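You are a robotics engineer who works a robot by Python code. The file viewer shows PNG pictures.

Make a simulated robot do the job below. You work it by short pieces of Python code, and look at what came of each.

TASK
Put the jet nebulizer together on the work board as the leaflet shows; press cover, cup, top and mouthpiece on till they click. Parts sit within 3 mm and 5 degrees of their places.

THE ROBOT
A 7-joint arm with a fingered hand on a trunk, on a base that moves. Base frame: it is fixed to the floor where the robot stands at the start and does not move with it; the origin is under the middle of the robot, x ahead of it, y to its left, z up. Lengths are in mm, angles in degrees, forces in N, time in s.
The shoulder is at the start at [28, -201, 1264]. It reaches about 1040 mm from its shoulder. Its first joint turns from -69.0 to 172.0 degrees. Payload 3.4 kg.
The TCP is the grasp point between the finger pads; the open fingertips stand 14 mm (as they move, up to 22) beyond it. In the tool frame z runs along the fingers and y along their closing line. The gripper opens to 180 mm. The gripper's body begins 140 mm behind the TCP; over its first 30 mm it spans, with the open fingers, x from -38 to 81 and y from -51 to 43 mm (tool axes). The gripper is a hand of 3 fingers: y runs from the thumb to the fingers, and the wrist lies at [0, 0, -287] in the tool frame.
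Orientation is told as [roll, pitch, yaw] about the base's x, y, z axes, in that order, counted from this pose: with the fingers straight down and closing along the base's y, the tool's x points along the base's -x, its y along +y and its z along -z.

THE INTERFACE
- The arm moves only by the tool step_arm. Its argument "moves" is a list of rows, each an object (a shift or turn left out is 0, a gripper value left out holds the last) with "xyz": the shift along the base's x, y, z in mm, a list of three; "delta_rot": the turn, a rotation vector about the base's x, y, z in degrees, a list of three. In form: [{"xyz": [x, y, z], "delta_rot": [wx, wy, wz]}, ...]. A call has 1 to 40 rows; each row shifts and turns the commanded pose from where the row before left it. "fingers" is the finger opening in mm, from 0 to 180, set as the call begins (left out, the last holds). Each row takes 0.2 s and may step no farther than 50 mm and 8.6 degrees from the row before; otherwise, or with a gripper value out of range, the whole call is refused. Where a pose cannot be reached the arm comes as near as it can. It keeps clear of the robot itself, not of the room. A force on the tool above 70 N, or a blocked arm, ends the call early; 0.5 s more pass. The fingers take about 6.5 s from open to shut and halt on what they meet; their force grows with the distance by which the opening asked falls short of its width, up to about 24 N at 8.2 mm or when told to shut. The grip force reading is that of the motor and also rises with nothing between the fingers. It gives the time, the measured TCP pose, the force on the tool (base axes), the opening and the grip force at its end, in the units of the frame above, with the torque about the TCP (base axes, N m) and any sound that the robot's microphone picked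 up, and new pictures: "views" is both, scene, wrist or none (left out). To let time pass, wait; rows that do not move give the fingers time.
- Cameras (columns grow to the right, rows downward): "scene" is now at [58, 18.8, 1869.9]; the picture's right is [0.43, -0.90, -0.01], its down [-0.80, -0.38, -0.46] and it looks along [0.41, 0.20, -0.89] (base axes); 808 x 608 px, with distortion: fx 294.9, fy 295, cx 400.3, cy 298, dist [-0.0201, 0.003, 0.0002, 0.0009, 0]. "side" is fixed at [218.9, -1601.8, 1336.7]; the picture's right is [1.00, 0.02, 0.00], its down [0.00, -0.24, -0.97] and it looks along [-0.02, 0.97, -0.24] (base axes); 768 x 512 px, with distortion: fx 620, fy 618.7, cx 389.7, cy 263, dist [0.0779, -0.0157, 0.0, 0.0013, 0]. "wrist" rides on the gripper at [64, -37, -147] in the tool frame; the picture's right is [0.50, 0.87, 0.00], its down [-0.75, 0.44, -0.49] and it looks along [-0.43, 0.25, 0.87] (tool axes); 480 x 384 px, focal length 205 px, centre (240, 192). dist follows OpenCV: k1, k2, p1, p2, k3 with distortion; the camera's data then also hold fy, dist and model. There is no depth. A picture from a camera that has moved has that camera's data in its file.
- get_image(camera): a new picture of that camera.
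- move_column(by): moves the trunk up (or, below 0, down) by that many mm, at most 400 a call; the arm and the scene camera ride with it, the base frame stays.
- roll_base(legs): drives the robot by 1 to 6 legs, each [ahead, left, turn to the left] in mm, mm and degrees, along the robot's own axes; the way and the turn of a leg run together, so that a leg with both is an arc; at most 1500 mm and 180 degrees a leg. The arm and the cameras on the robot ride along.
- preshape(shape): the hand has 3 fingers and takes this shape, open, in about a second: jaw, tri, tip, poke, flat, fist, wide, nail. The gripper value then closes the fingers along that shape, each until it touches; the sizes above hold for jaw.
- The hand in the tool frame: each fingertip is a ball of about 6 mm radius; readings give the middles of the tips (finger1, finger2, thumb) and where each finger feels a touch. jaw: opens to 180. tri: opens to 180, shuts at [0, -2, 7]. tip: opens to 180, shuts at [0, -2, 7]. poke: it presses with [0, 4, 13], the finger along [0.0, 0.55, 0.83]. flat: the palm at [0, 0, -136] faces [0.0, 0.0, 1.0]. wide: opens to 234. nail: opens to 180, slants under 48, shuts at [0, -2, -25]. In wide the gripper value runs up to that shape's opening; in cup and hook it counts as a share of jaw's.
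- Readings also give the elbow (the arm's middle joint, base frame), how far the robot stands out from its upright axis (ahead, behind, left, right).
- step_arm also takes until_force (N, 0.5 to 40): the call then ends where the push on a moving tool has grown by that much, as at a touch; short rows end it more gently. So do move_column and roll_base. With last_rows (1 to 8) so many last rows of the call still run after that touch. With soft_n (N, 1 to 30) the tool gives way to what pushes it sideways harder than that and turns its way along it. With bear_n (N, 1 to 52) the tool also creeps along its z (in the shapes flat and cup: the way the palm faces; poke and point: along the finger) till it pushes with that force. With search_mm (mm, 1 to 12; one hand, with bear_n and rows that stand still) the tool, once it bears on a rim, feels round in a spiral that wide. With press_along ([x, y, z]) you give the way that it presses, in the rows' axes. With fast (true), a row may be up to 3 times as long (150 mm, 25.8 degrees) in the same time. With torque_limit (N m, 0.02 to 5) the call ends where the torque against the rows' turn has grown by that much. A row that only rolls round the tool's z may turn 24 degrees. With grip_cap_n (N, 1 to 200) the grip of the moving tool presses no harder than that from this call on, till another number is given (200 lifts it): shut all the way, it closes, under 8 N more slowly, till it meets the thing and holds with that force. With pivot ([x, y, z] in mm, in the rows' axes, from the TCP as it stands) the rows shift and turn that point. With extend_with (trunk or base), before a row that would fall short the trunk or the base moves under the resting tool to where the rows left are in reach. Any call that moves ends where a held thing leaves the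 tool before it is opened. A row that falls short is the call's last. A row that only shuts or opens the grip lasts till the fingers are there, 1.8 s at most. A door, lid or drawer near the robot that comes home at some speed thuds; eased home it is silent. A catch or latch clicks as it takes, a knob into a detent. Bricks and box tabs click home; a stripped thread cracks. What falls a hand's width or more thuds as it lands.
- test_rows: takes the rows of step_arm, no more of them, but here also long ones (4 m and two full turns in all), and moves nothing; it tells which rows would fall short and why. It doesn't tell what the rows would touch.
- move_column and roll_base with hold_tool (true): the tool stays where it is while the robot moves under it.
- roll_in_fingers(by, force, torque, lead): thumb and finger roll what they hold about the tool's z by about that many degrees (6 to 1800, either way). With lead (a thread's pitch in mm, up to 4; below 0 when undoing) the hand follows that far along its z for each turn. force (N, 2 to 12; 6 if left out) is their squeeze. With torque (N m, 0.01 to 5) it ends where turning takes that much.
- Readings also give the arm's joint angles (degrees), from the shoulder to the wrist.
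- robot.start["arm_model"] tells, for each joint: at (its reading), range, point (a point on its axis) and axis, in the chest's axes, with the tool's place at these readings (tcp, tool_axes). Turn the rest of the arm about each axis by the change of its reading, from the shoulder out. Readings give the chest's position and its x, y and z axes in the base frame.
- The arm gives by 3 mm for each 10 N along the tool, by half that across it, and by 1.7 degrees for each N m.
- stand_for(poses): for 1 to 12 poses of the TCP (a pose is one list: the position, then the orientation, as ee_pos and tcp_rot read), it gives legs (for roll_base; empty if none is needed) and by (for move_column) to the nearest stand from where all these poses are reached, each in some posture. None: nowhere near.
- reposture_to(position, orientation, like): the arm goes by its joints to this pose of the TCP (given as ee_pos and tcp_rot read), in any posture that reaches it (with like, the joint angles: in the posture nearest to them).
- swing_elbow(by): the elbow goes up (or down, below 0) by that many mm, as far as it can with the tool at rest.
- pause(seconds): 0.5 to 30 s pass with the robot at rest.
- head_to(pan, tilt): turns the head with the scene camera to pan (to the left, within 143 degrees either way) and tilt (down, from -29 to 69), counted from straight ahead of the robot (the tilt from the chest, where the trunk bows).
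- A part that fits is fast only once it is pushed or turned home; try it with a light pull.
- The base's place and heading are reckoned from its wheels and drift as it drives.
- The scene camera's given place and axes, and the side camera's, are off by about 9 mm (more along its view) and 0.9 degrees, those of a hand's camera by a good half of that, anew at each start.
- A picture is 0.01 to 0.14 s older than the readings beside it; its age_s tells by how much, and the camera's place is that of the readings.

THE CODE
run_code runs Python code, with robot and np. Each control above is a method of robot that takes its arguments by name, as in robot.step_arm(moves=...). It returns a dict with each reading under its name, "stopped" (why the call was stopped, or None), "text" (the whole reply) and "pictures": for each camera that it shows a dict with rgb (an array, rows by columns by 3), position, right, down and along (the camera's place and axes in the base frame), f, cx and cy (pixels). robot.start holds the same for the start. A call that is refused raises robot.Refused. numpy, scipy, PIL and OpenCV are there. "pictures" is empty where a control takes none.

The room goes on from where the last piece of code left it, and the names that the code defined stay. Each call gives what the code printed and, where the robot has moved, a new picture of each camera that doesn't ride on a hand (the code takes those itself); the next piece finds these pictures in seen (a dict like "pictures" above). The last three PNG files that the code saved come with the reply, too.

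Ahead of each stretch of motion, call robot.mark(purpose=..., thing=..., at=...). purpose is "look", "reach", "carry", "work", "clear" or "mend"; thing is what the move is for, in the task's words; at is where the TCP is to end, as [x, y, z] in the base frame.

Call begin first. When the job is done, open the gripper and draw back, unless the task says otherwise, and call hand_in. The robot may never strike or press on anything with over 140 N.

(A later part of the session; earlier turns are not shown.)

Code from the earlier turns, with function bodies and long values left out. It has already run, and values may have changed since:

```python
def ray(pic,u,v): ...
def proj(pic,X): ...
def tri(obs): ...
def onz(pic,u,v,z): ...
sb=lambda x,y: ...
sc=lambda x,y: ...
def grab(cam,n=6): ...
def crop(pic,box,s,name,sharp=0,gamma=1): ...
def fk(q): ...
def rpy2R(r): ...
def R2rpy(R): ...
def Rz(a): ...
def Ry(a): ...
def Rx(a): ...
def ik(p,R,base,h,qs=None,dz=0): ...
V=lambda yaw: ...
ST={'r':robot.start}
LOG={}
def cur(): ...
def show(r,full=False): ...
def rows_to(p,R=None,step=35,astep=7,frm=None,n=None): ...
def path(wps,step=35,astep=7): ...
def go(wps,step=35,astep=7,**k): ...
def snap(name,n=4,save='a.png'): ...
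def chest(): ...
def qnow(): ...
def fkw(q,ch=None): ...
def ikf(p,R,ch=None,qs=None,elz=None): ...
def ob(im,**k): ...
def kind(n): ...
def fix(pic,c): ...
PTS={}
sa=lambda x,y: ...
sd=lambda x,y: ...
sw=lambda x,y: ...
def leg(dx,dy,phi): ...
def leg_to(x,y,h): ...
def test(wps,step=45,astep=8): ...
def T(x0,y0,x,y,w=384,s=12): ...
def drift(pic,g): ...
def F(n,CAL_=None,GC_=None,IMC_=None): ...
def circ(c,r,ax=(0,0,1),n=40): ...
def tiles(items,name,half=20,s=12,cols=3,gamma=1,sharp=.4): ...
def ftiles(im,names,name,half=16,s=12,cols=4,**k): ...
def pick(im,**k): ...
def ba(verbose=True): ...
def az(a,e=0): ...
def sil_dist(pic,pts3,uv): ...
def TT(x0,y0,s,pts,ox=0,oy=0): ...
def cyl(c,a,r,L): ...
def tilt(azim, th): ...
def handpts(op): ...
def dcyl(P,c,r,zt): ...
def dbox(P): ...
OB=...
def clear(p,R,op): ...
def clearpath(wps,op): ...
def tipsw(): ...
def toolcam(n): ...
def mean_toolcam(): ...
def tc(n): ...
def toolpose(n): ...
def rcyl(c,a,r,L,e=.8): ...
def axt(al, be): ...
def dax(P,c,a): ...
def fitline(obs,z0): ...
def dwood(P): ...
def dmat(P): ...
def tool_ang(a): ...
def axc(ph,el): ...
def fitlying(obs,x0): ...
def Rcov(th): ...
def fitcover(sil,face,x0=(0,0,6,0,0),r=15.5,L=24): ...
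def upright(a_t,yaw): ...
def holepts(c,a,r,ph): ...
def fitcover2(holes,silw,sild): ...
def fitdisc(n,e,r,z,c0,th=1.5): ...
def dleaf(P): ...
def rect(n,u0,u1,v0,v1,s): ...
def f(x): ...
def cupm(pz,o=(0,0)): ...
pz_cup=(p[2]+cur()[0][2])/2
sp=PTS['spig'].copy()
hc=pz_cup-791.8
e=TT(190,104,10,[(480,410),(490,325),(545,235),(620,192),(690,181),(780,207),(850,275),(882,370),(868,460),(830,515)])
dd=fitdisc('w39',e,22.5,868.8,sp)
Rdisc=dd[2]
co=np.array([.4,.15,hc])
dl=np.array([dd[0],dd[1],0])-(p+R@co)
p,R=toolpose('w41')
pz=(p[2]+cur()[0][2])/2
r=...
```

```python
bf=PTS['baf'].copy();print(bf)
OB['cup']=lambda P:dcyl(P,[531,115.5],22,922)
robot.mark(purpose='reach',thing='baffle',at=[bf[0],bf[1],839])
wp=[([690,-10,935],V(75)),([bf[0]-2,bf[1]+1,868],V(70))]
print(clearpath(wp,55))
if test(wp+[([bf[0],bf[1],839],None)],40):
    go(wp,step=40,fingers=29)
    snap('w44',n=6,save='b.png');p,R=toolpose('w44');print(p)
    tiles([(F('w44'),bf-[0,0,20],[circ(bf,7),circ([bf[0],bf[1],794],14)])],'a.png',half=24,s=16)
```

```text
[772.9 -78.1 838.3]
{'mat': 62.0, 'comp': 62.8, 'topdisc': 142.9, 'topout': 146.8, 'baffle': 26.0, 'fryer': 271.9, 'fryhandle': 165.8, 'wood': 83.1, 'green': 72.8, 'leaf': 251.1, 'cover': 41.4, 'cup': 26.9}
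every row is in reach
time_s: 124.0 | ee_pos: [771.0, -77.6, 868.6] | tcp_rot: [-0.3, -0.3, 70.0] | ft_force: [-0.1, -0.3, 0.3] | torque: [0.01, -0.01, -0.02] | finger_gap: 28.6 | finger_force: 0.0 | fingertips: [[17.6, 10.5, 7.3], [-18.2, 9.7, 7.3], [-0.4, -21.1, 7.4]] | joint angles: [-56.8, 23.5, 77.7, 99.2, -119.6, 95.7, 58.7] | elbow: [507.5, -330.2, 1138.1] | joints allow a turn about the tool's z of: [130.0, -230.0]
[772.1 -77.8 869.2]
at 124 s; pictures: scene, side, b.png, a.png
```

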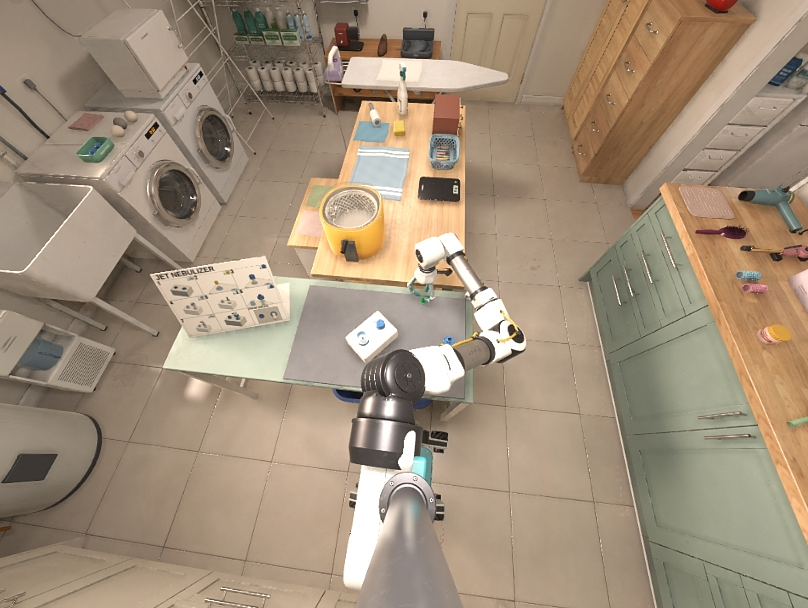

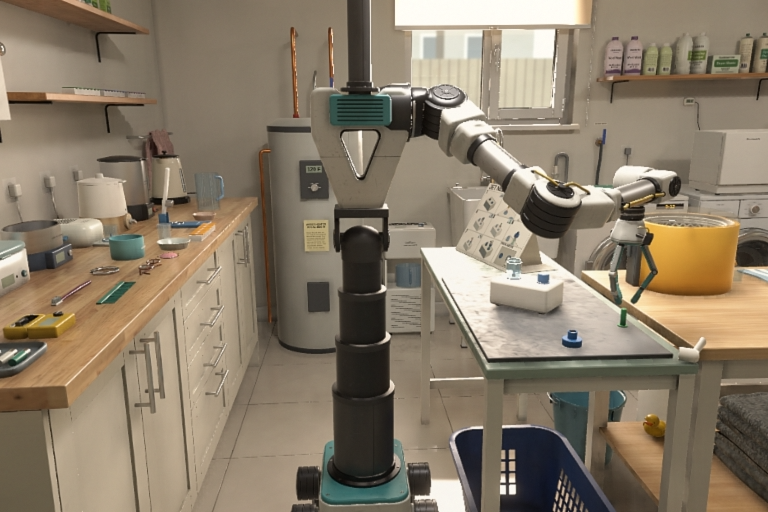

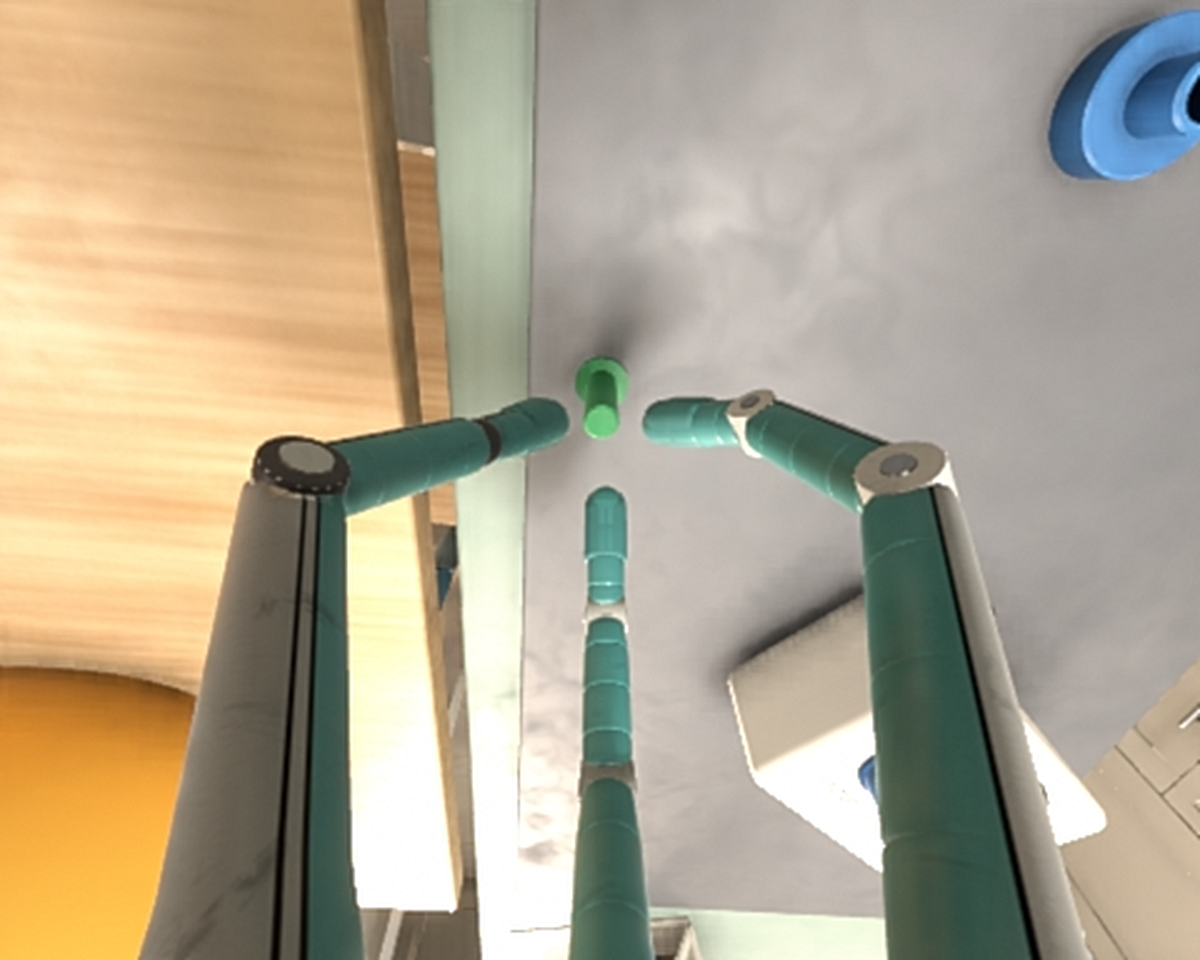

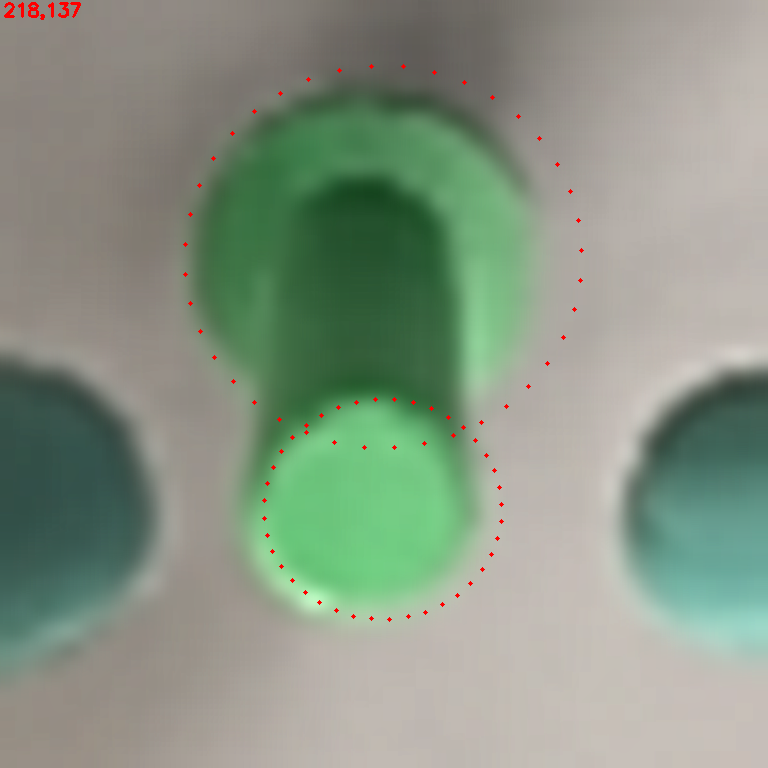

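```python
r=robot.step_arm(moves=[{'xyz':[2.1,-.1,-10]},{'xyz':[0,0,-11]},{'xyz':[0,0,-8.5]}],fingers=22);show(r)
snap('w45',n=6,save=None);p,R=toolpose('w45');print(p);pz=(p[2]+cur()[0][2])/2
def bafm(pz,o=(0,0),o2=None):
    o2=o if o2 is None else o2
    return [circ([o[0],o[1],pz-838],6.8),circ([o2[0],o2[1],pz-793],12.2)]
tiles([(tc('w45'),[243,173],bafm(pz)+[np.array(ST['r']['fingertips'])])],'a.png',half=28,s=16)
```

```text
time_s: 125.3 | ee_pos: [773.6, -75.8, 839.4] | tcp_rot: [-0.4, -0.3, 70.2] | ft_force: [-0.9, 1.0, -0.8] | torque: [0.0, -0.02, -0.03] | finger_gap: 22.6 | finger_force: 0.2 | fingertips: [[15.3, 9.1, 8.1], [-16.4, 8.8, 7.1], [-0.1, -18.6, 7.8]] | joint angles: [-55.2, 23.2, 74.8, 96.7, -121.3, 92.7, 57.7] | elbow: [509.4, -323.9, 1124.5] | joints allow a turn about the tool's z of: [140.0, -230.0]
[773.  -76.9 841.4]
at 125 s; pictures: scene, side, a.png
```

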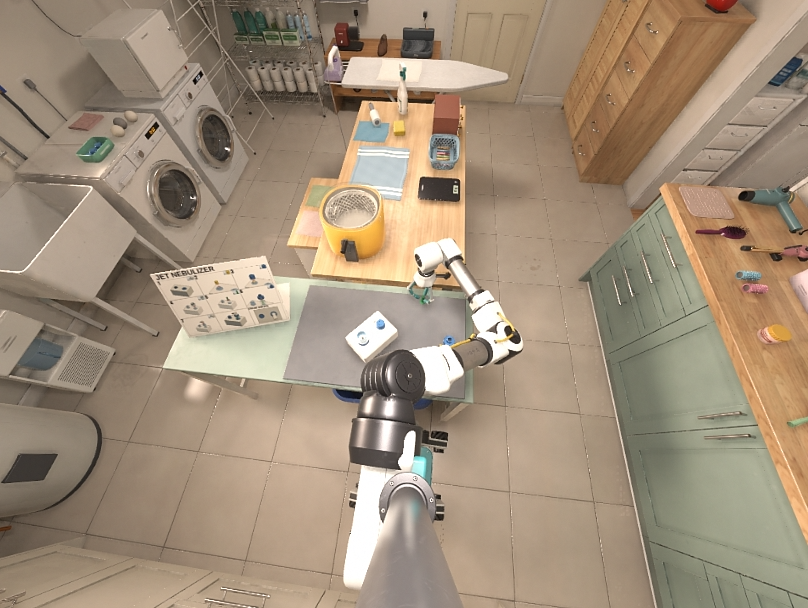

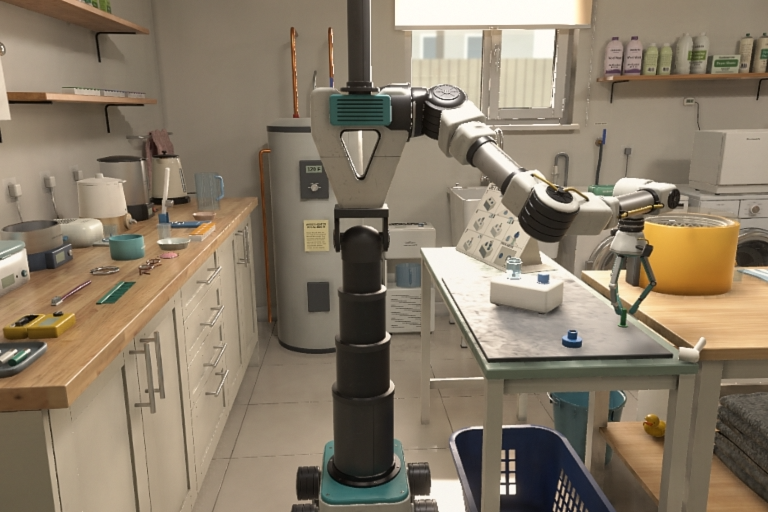

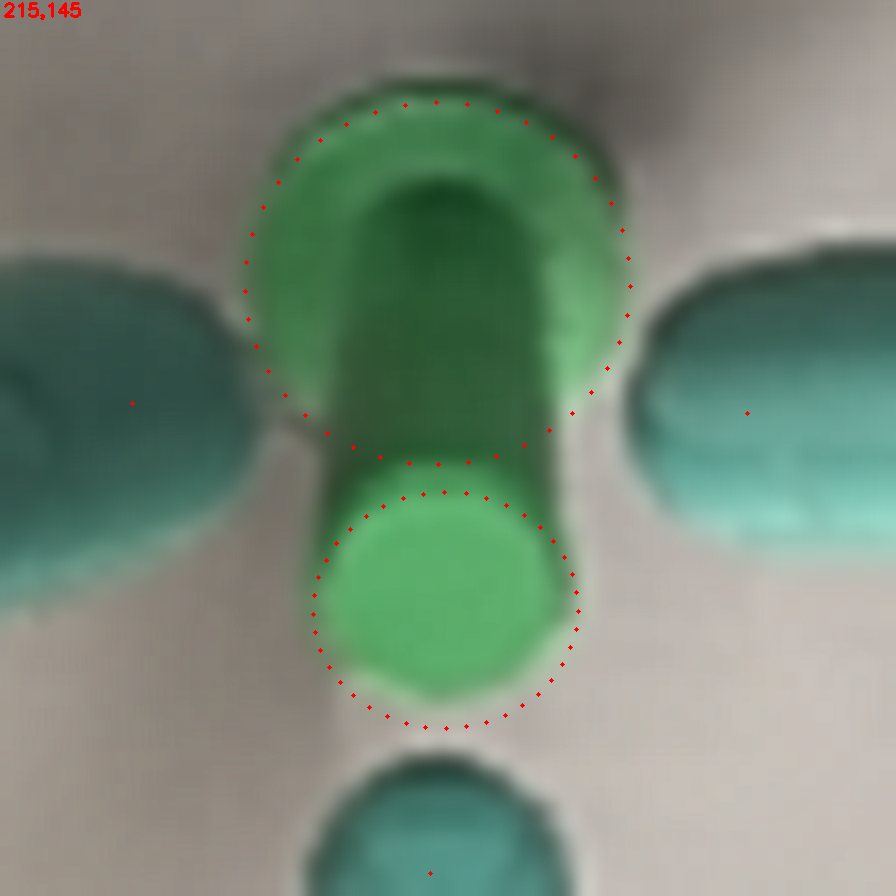

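```python
r=robot.step_arm(moves=[{'xyz':[.3,-1.0,-.3]}]+[{}]*5,fingers=10.5,grip_cap_n=10);show(r)
snap('w46',n=6,save=None);p,R=toolpose('w46');print(p);pz_b=(p[2]+cur()[0][2])/2
robot.mark(purpose='carry',thing='baffle',at=[531,116,935])
r=robot.step_arm(moves=[{'xyz':[0,0,4]},{'xyz':[0,0,6]}]);show(r)
snap('w47',n=6,save=None)
tiles([(tc(n),[243,173],bafm(pz_b)) for n in('w46','w47')],'a.png',half=26,s=14)
hb=pz_b-791.8;print(hb)
```

```text
time_s: 126.8 | ee_pos: [773.8, -77.4, 838.5] | tcp_rot: [-0.3, -0.3, 70.0] | ft_force: [0.0, 0.2, -0.1] | mean force: [0.05, 0.3, 0.05] | torque: [-0.01, 0.01, -0.01] | finger_gap: 12.5 | finger_force: 7.0 | fingertips: [[8.6, 4.1, 6.9], [-8.9, 4.3, 6.6], [0.3, -11.0, 6.3]] | touch: [[5.2, 3.4, 7.1], [-4.3, 3.5, 6.4], [-0.4, -6.6, 6.0]] | joint angles: [-55.3, 23.1, 74.8, 96.6, -121.3, 92.6, 57.5] | elbow: [509.9, -323.9, 1126.4] | joints allow a turn about the tool's z of: [140.0, -230.0]
[773.9 -77.7 839.7]
time_s: 127.9 | ee_pos: [774.2, -76.9, 848.8] | tcp_rot: [-0.3, -0.3, 70.0] | ft_force: [0.1, -0.1, 0.0] | torque: [-0.01, -0.01, 0.0] | finger_gap: 13.0 | finger_force: 7.1 | fingertips: [[8.6, 4.1, 6.9], [-8.9, 4.3, 6.6], [-0.1, -11.9, 6.3]] | touch: [[4.6, 3.5, 7.3], [-5.1, 2.6, 6.4], [0.3, -6.6, 5.7]] | joint angles: [-56.0, 23.3, 75.7, 97.3, -120.6, 93.5, 57.9] | elbow: [508.2, -327.4, 1130.4] | joints allow a turn about the tool's z of: [130.0, -230.0]
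47.2840341059582
at 128 s; pictures: scene, side, a.png
```

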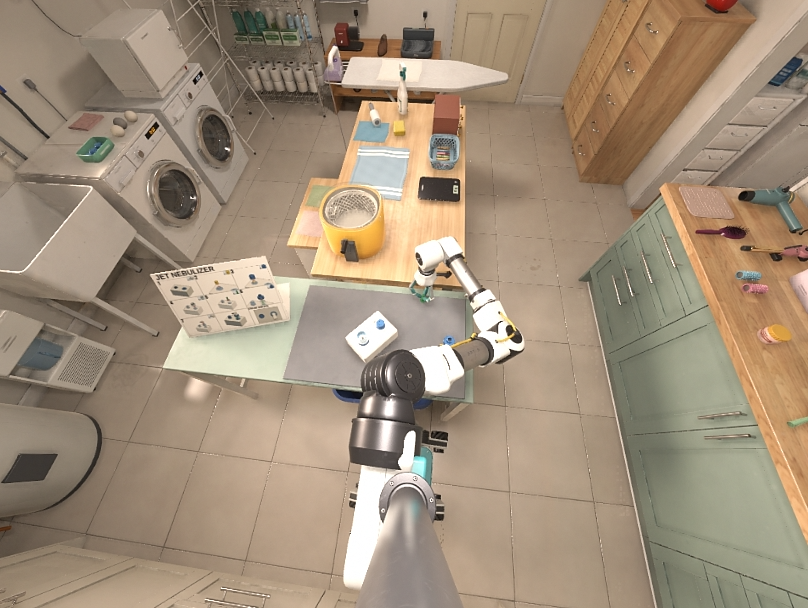

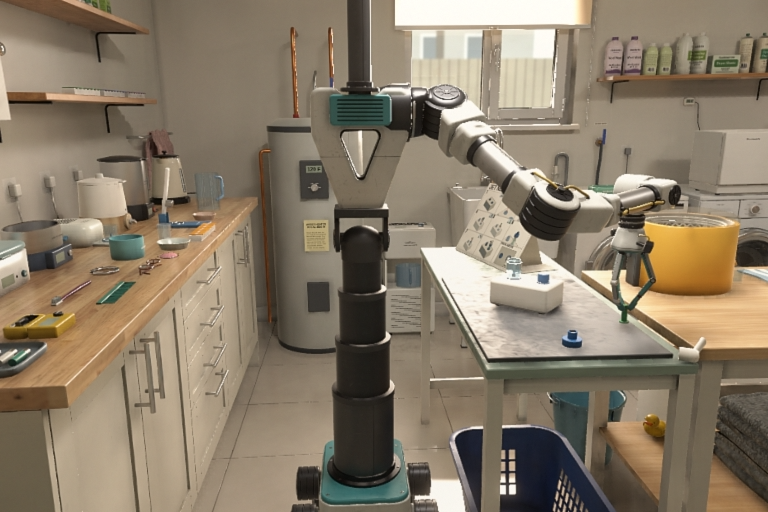

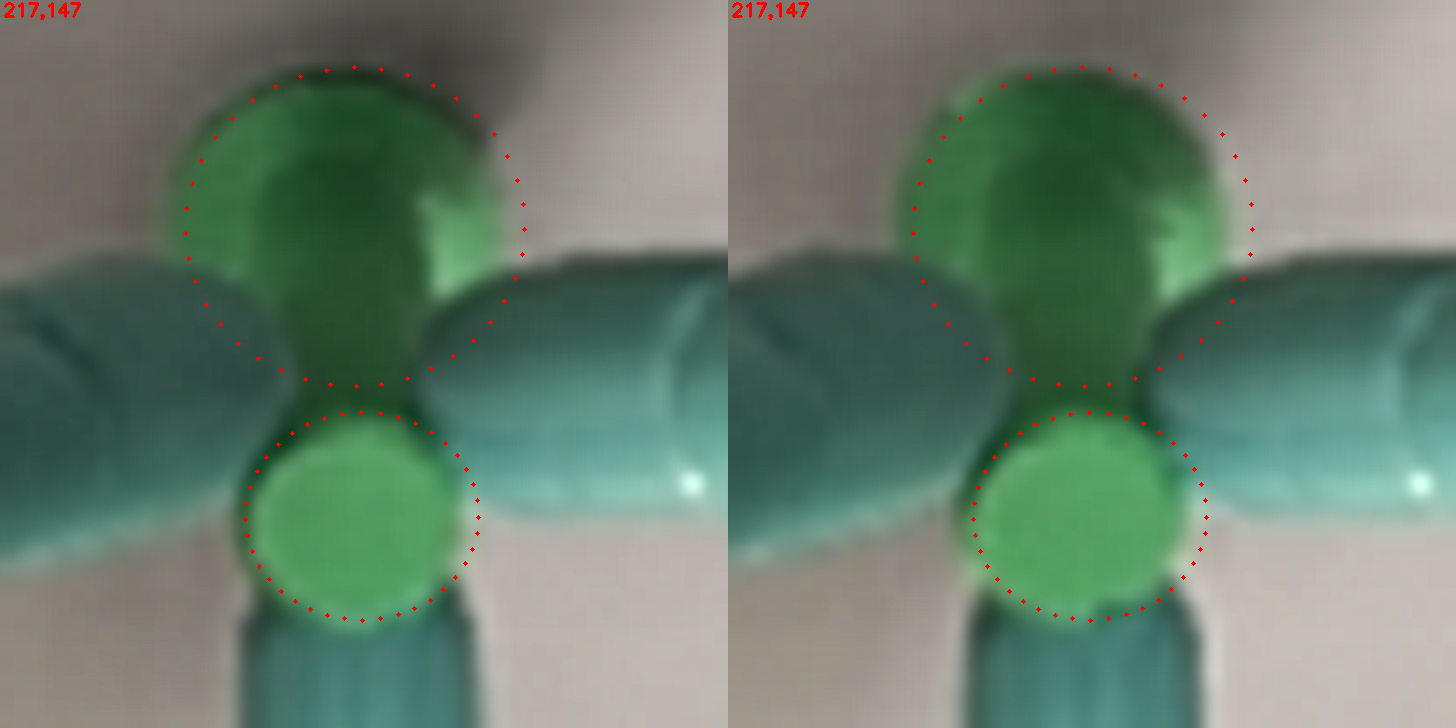

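```python
AXP=np.array([531.0,115.7])   # TCP place on the cup's axis at yaw 85
right_t=np.array([.5,.866,0]);down_t=np.array([-.866,.5,0])
bo=-1.5*right_t+0.1*down_t
t=np.array([*AXP,977.])+V(85)@(co*[1,1,0]-bo)
wp=[([760,-65,880],None,20),([640,30,965],V(78)),(t,V(85))]
if test(wp+[(t-[0,0,45],None)],35):
    go(wp,step=35)
    snap('w48',n=8,save=None);LOG['D48']=grab('side',6)
    p,R=toolpose('w48');print(p);pz=(p[2]+cur()[0][2])/2
    tiles([(tc('w48'),[243,160],bafm(pz_b,bo*.5,bo)+[circ([bo[0],bo[1],pz-868.3],Rdisc)]),(F('D48'),sp+[0,0,40])],'a.png',half=40,s=10)
```

```text
every row is in reach
time_s: 131.0 | ee_pos: [528.9, 114.7, 976.3] | tcp_rot: [-0.1, 0.4, 85.1] | ft_force: [-0.1, -0.1, 0.3] | torque: [0.0, -0.01, 0.02] | finger_gap: 12.9 | finger_force: 6.7 | fingertips: [[8.7, 4.5, 5.4], [-8.9, 4.3, 6.6], [-0.1, -11.9, 6.3]] | touch: [[5.3, 2.5, 6.1], [-5.0, 3.4, 7.0], [0.2, -7.2, 6.0]] | joint angles: [-51.4, 48.7, 60.4, 134.8, -107.4, 107.8, 106.7] | elbow: [626.6, -209.6, 1169.1] | joints allow a turn about the tool's z of: [70.0, -280.0]
[529.5 114.4 977.1]
at 131 s; pictures: scene, side, a.png
```

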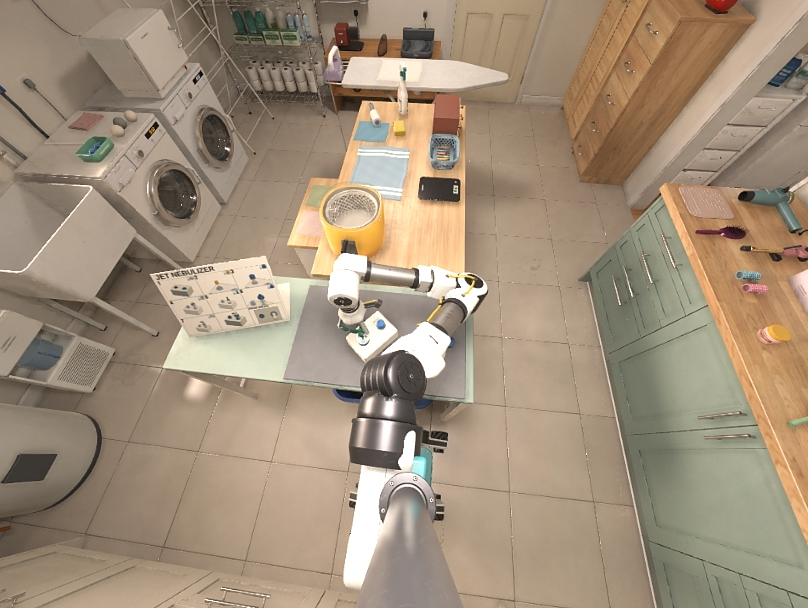

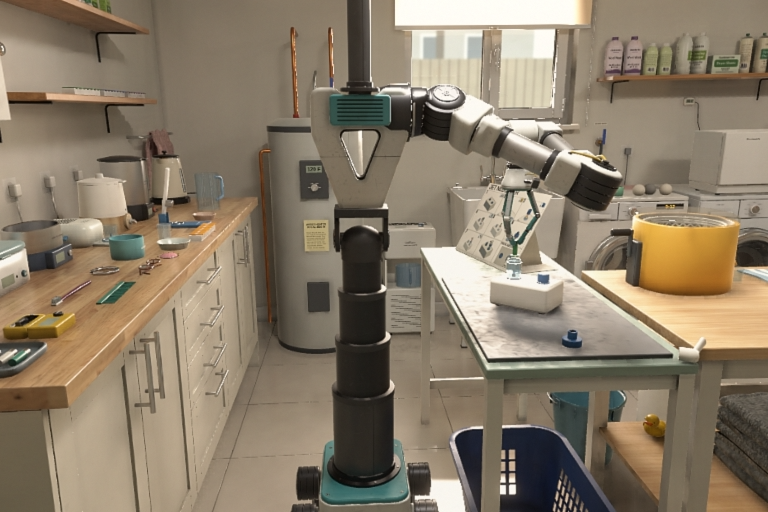

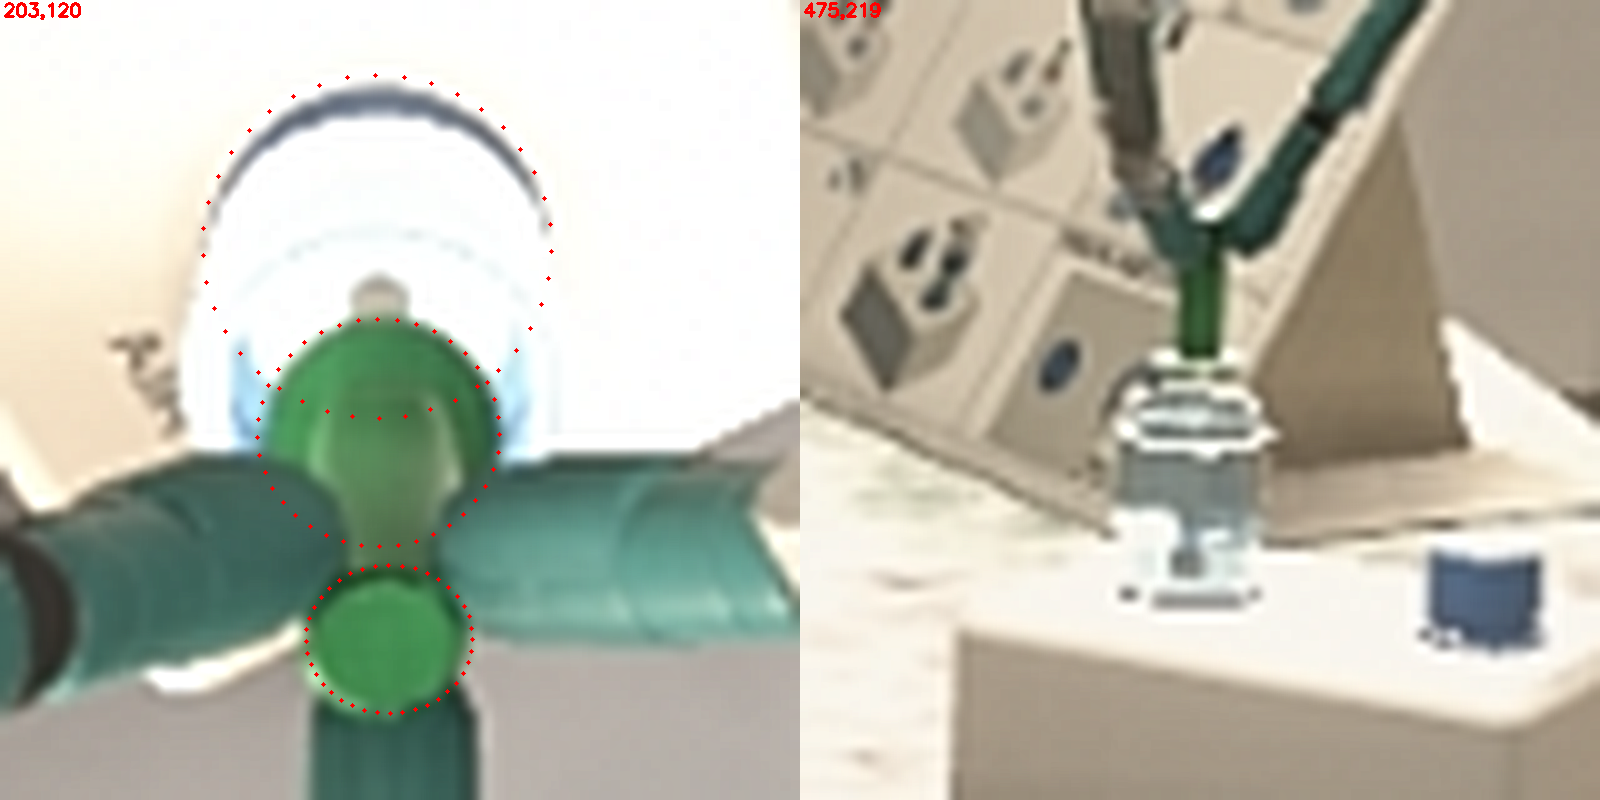

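```python
r=robot.step_arm(moves=[{'xyz':[0,.8,-5]},{'xyz':[0,0,-5]},{'xyz':[0,0,-4]}]+[{'xyz':[0,0,-2]}]*17,until_force=2.5);show(r)
snap('w49',n=8,save=None);LOG['D49']=grab('side',6)
p,R=toolpose('w49');print(p);pz=(p[2]+cur()[0][2])/2;print('bottom',pz-hb)
tiles([(tc('w49'),[243,165],bafm(pz_b,bo*.5,bo)+[circ([bo[0],bo[1],pz-868.3],Rdisc)]),(F('D49'),sp+[0,0,30])],'a.png',half=36,s=11)
```

```text
time_s: 135.8 | ee_pos: [528.7, 114.8, 932.0] | tcp_rot: [0.1, 0.2, 85.0] | ft_force: [0.3, 1.0, 0.8] | torque: [0.02, -0.01, 0.02] | finger_gap: 11.9 | finger_force: 3.4 | fingertips: [[8.5, 4.7, 7.1], [-8.9, 4.3, 6.6], [0.2, -12.4, 6.7]] | touch: [[4.5, 2.5, 7.4], [-5.4, 3.4, 7.2], [-0.3, -9.0, 6.4]] | joint angles: [-52.0, 45.9, 54.2, 132.9, -113.3, 102.3, 104.0] | elbow: [612.1, -227.1, 1161.2] | joints allow a turn about the tool's z of: [70.0, -280.0] | stopped in row 20: the force on the tool changed by as much as was asked; the commanded pose now lies on the row's line, as far along as the tool got
[529.2 114.6 932.5]
bottom 884.9792628921514
at 136 s; pictures: scene, side, a.png
```

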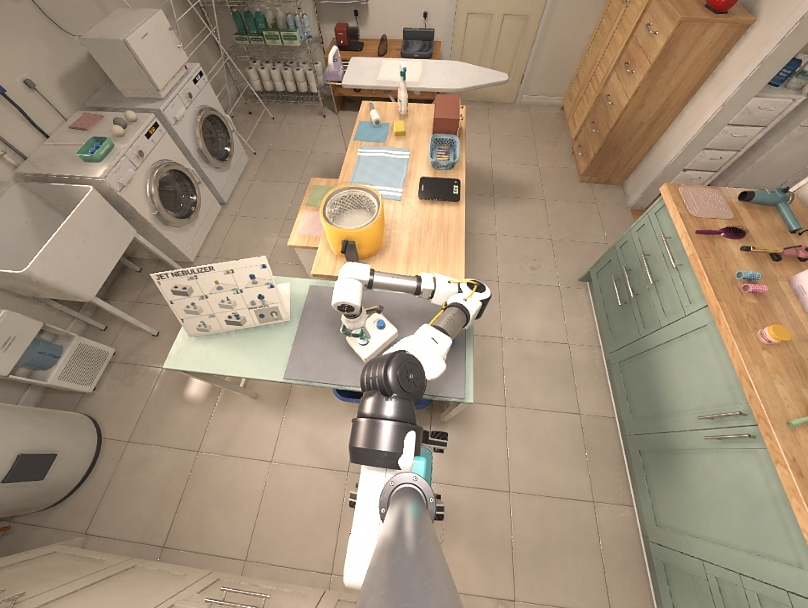

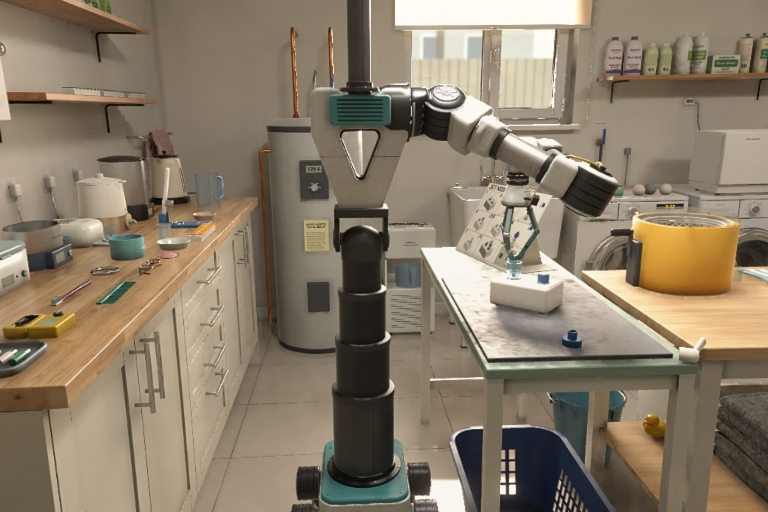

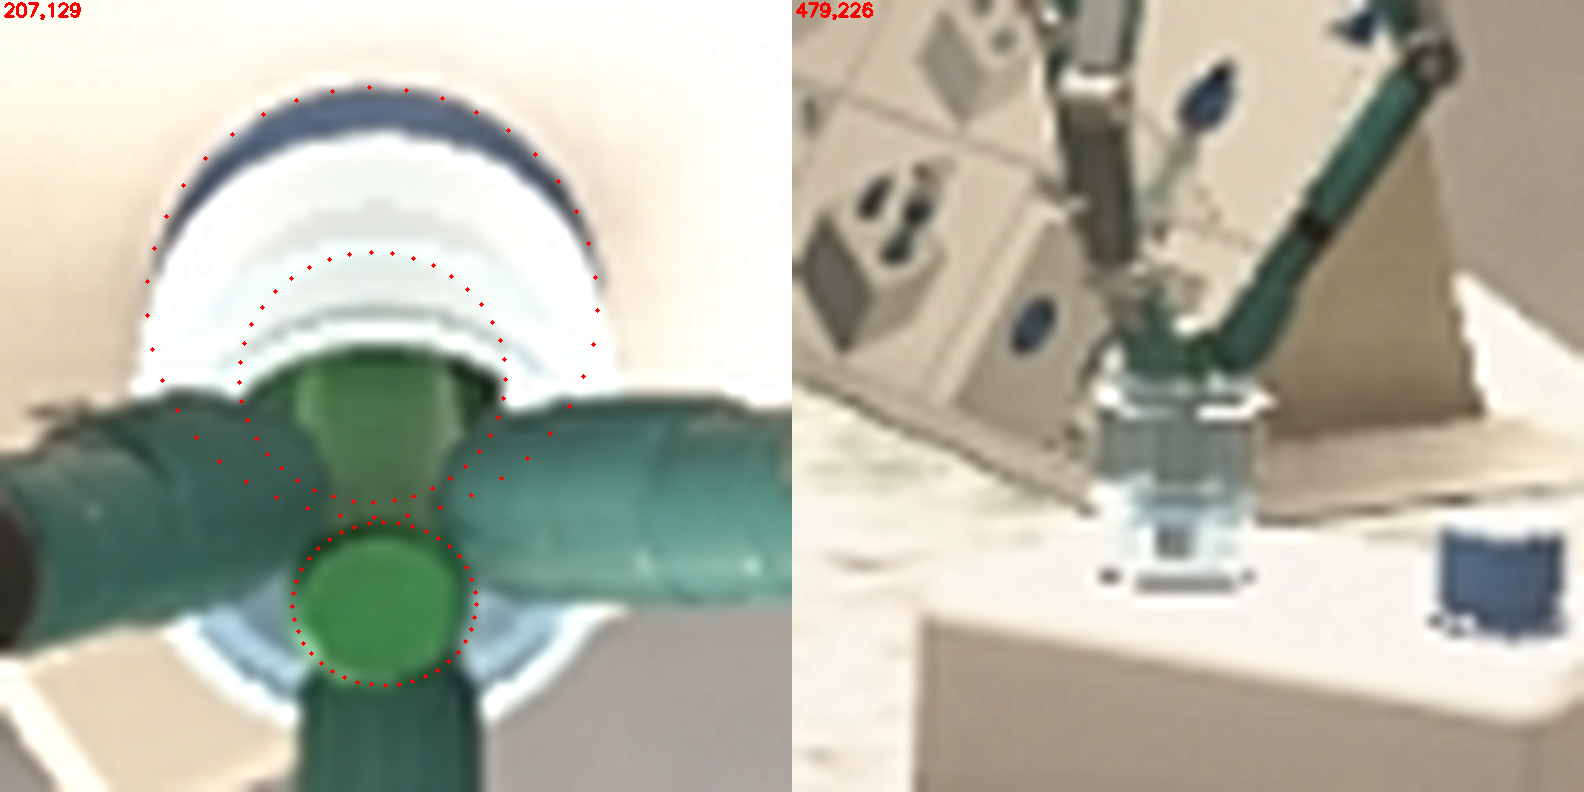

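```python
robot.mark(purpose='clear',thing='baffle',at=[530,115,962])
r=robot.step_arm(moves=[{'xyz':[.6,.3,.8]},{'xyz':[.4,.2,.8]},{}],fingers=19);show(r)
r=robot.step_arm(moves=[{'xyz':[0,0,4]},{'xyz':[0,0,10]},{'xyz':[0,0,14]}],fingers=24);show(r)
snap('w50',n=8,save=None);LOG['D50']=grab('side',6)
p,R=toolpose('w50');print(p)
mc=[circ([530.8,115.2,931],6.8),circ([530.8,115.2,868.3],Rdisc)]
tiles([(F('w50'),sp+[0,0,25],mc),(F('D50'),sp+[0,0,30],mc)],'a.png',half=32,s=12)
tp=PTS['outlet']
tiles([(F(n),tp-[0,0,15]) for n in('w5','w4','D50')],'b.png',half=32,s=8)
```

```text
time_s: 137.5 | ee_pos: [528.5, 115.4, 934.3] | tcp_rot: [0.1, 0.1, 85.1] | ft_force: [-1.5, 1.5, 1.5] | torque: [0.04, -0.03, 0.02] | finger_gap: 19.0 | finger_force: 0.2 | fingertips: [[12.5, 6.9, 7.3], [-12.4, 6.9, 7.4], [0.0, -14.8, 6.1]] | touch: [-, -, [0.3, -15.6, 12.6]] | joint angles: [-52.0, 45.9, 54.5, 132.9, -113.2, 102.5, 103.8] | elbow: [614.5, -224.4, 1161.3] | joints allow a turn about the tool's z of: [70.0, -280.0]
time_s: 138.7 | ee_pos: [531.2, 115.0, 960.6] | tcp_rot: [0.1, 0.2, 85.0] | ft_force: [-0.1, -0.1, -0.1] | torque: [-0.02, 0.02, 0.01] | finger_gap: 23.6 | finger_force: 0.0 | fingertips: [[15.1, 9.3, 7.2], [-16.2, 9.5, 7.2], [-0.4, -19.1, 7.9]] | joint angles: [-51.4, 47.1, 58.5, 134.1, -109.7, 106.1, 105.0] | elbow: [618.3, -217.3, 1160.9] | joints allow a turn about the tool's z of: [70.0, -280.0]
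[530.8 114.3 961.9]
at 139 s; pictures: scene, side, a.png, b.png
```

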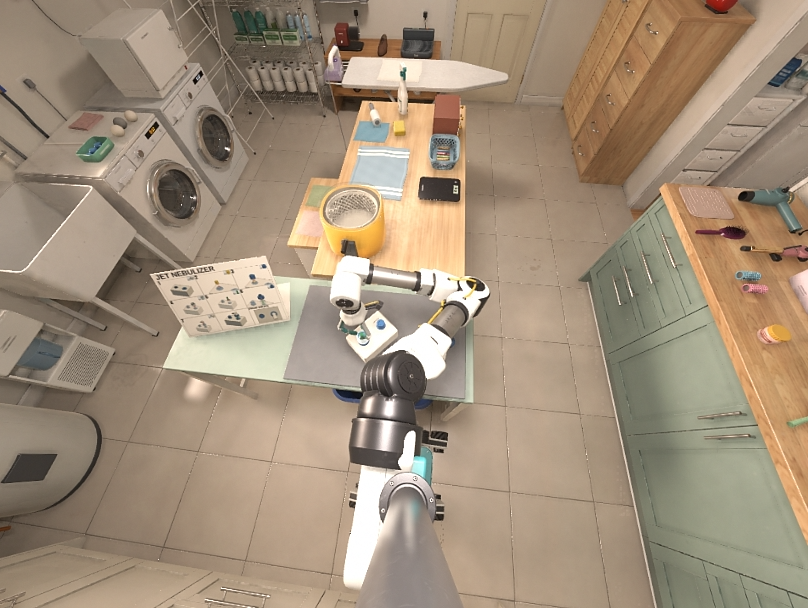

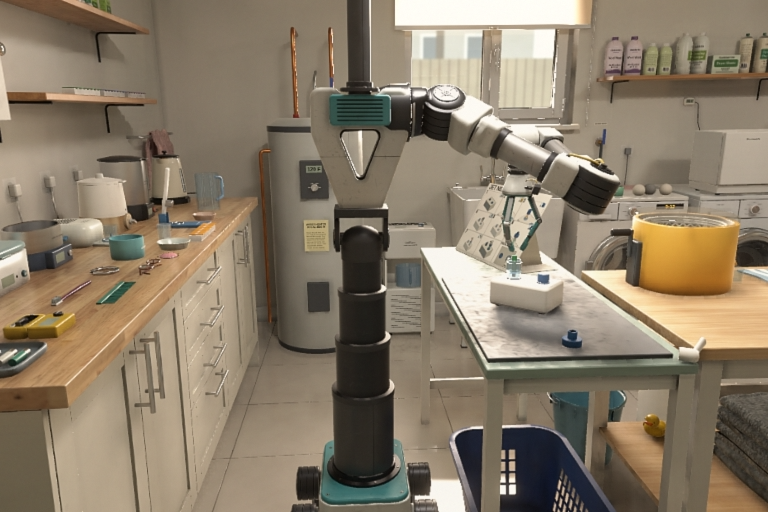

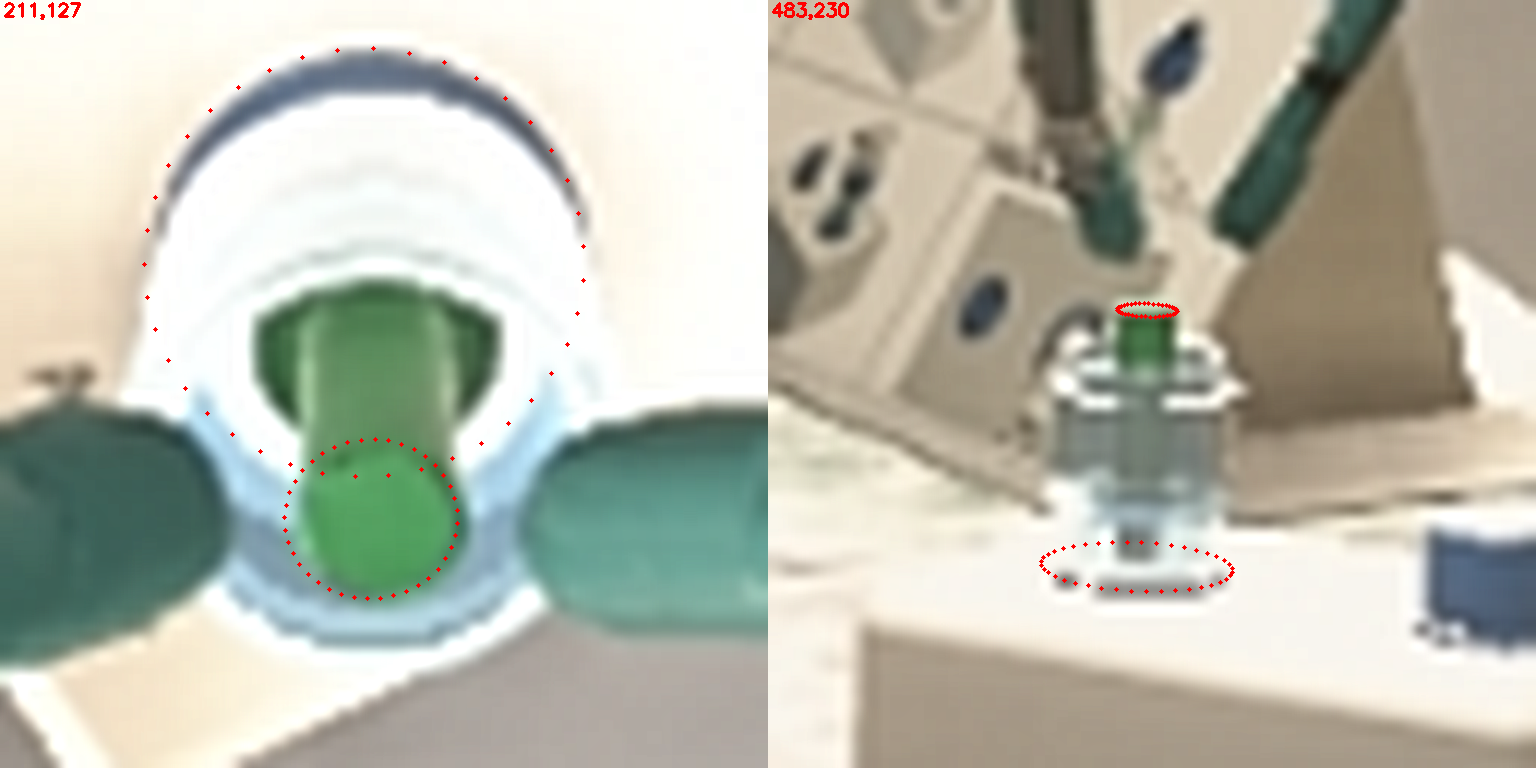

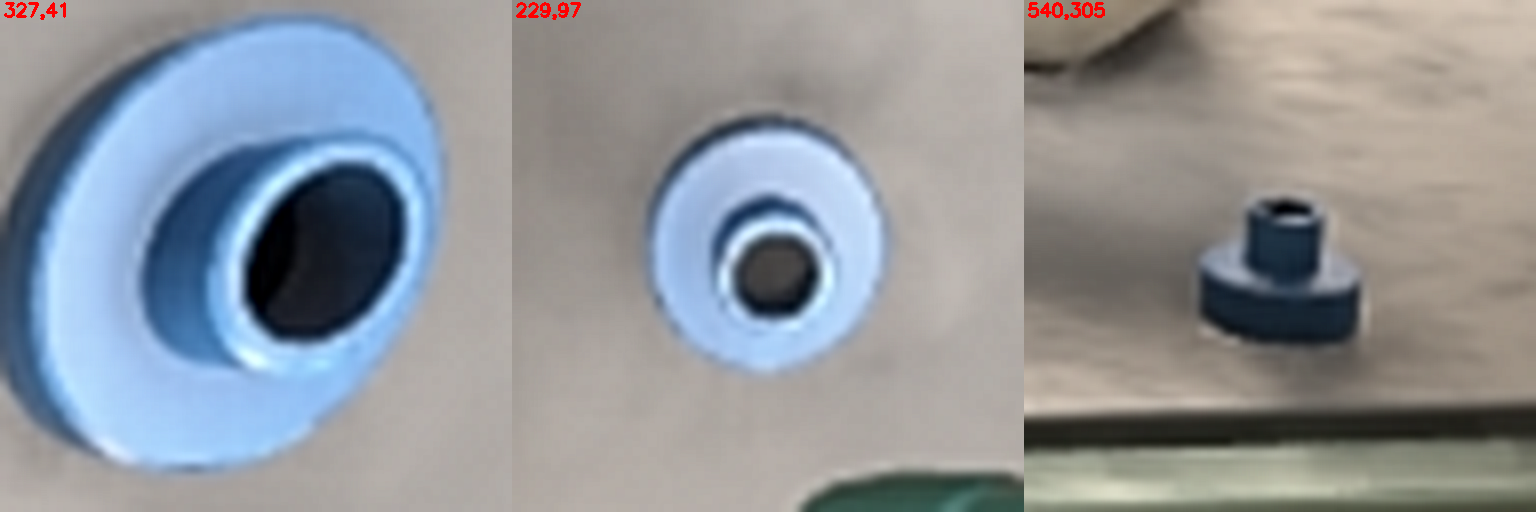

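```python
OB['baffle']=lambda P:dcyl(P,[531,115.5],7,932)
robot.mark(purpose='reach',thing='top',at=[tp[0],tp[1],824])
wp=[([590,-40,945],V(75)),([tp[0],tp[1]+2,856],V(65))]
print(tp,clearpath(wp,36))
if test(wp+[([tp[0],tp[1],823],None)],40):
    go(wp,step=40,fingers=34)
    snap('w51',n=6,save='b.png');p,R=toolpose('w51');print(p)
    tiles([(F('w51'),tp-[0,0,15],[circ(tp,11),circ([tp[0],tp[1],807],23.5),circ([tp[0],tp[1],792],23.5)])],'a.png',half=32,s=14)
```

```text
[ 612.3 -210.7  826.2] {'mat': 50.0, 'comp': 60.0, 'topdisc': 32.8, 'topout': 19.0, 'baffle': 11.8, 'fryer': 348.4, 'fryhandle': 201.5, 'wood': 232.0, 'green': 60.8, 'leaf': 258.5, 'cover': 48.1, 'cup': 20.5}
every row is in reach
time_s: 142.2 | ee_pos: [611.3, -208.3, 856.8] | tcp_rot: [0.2, 0.2, 65.3] | ft_force: [0.6, -0.1, -0.8] | torque: [0.03, -0.03, 0.0] | finger_gap: 33.4 | finger_force: 0.1 | fingertips: [[19.8, 11.9, 6.5], [-19.4, 12.3, 6.7], [-0.3, -23.5, 7.8]] | joint angles: [-59.1, -9.0, 83.7, 119.7, -121.7, 95.7, 50.2] | elbow: [303.0, -393.3, 1128.5] | joints allow a turn about the tool's z of: [140.0, -220.0]
[ 612.2 -208.1  856.7]
at 142 s; pictures: scene, side, b.png, a.png
```

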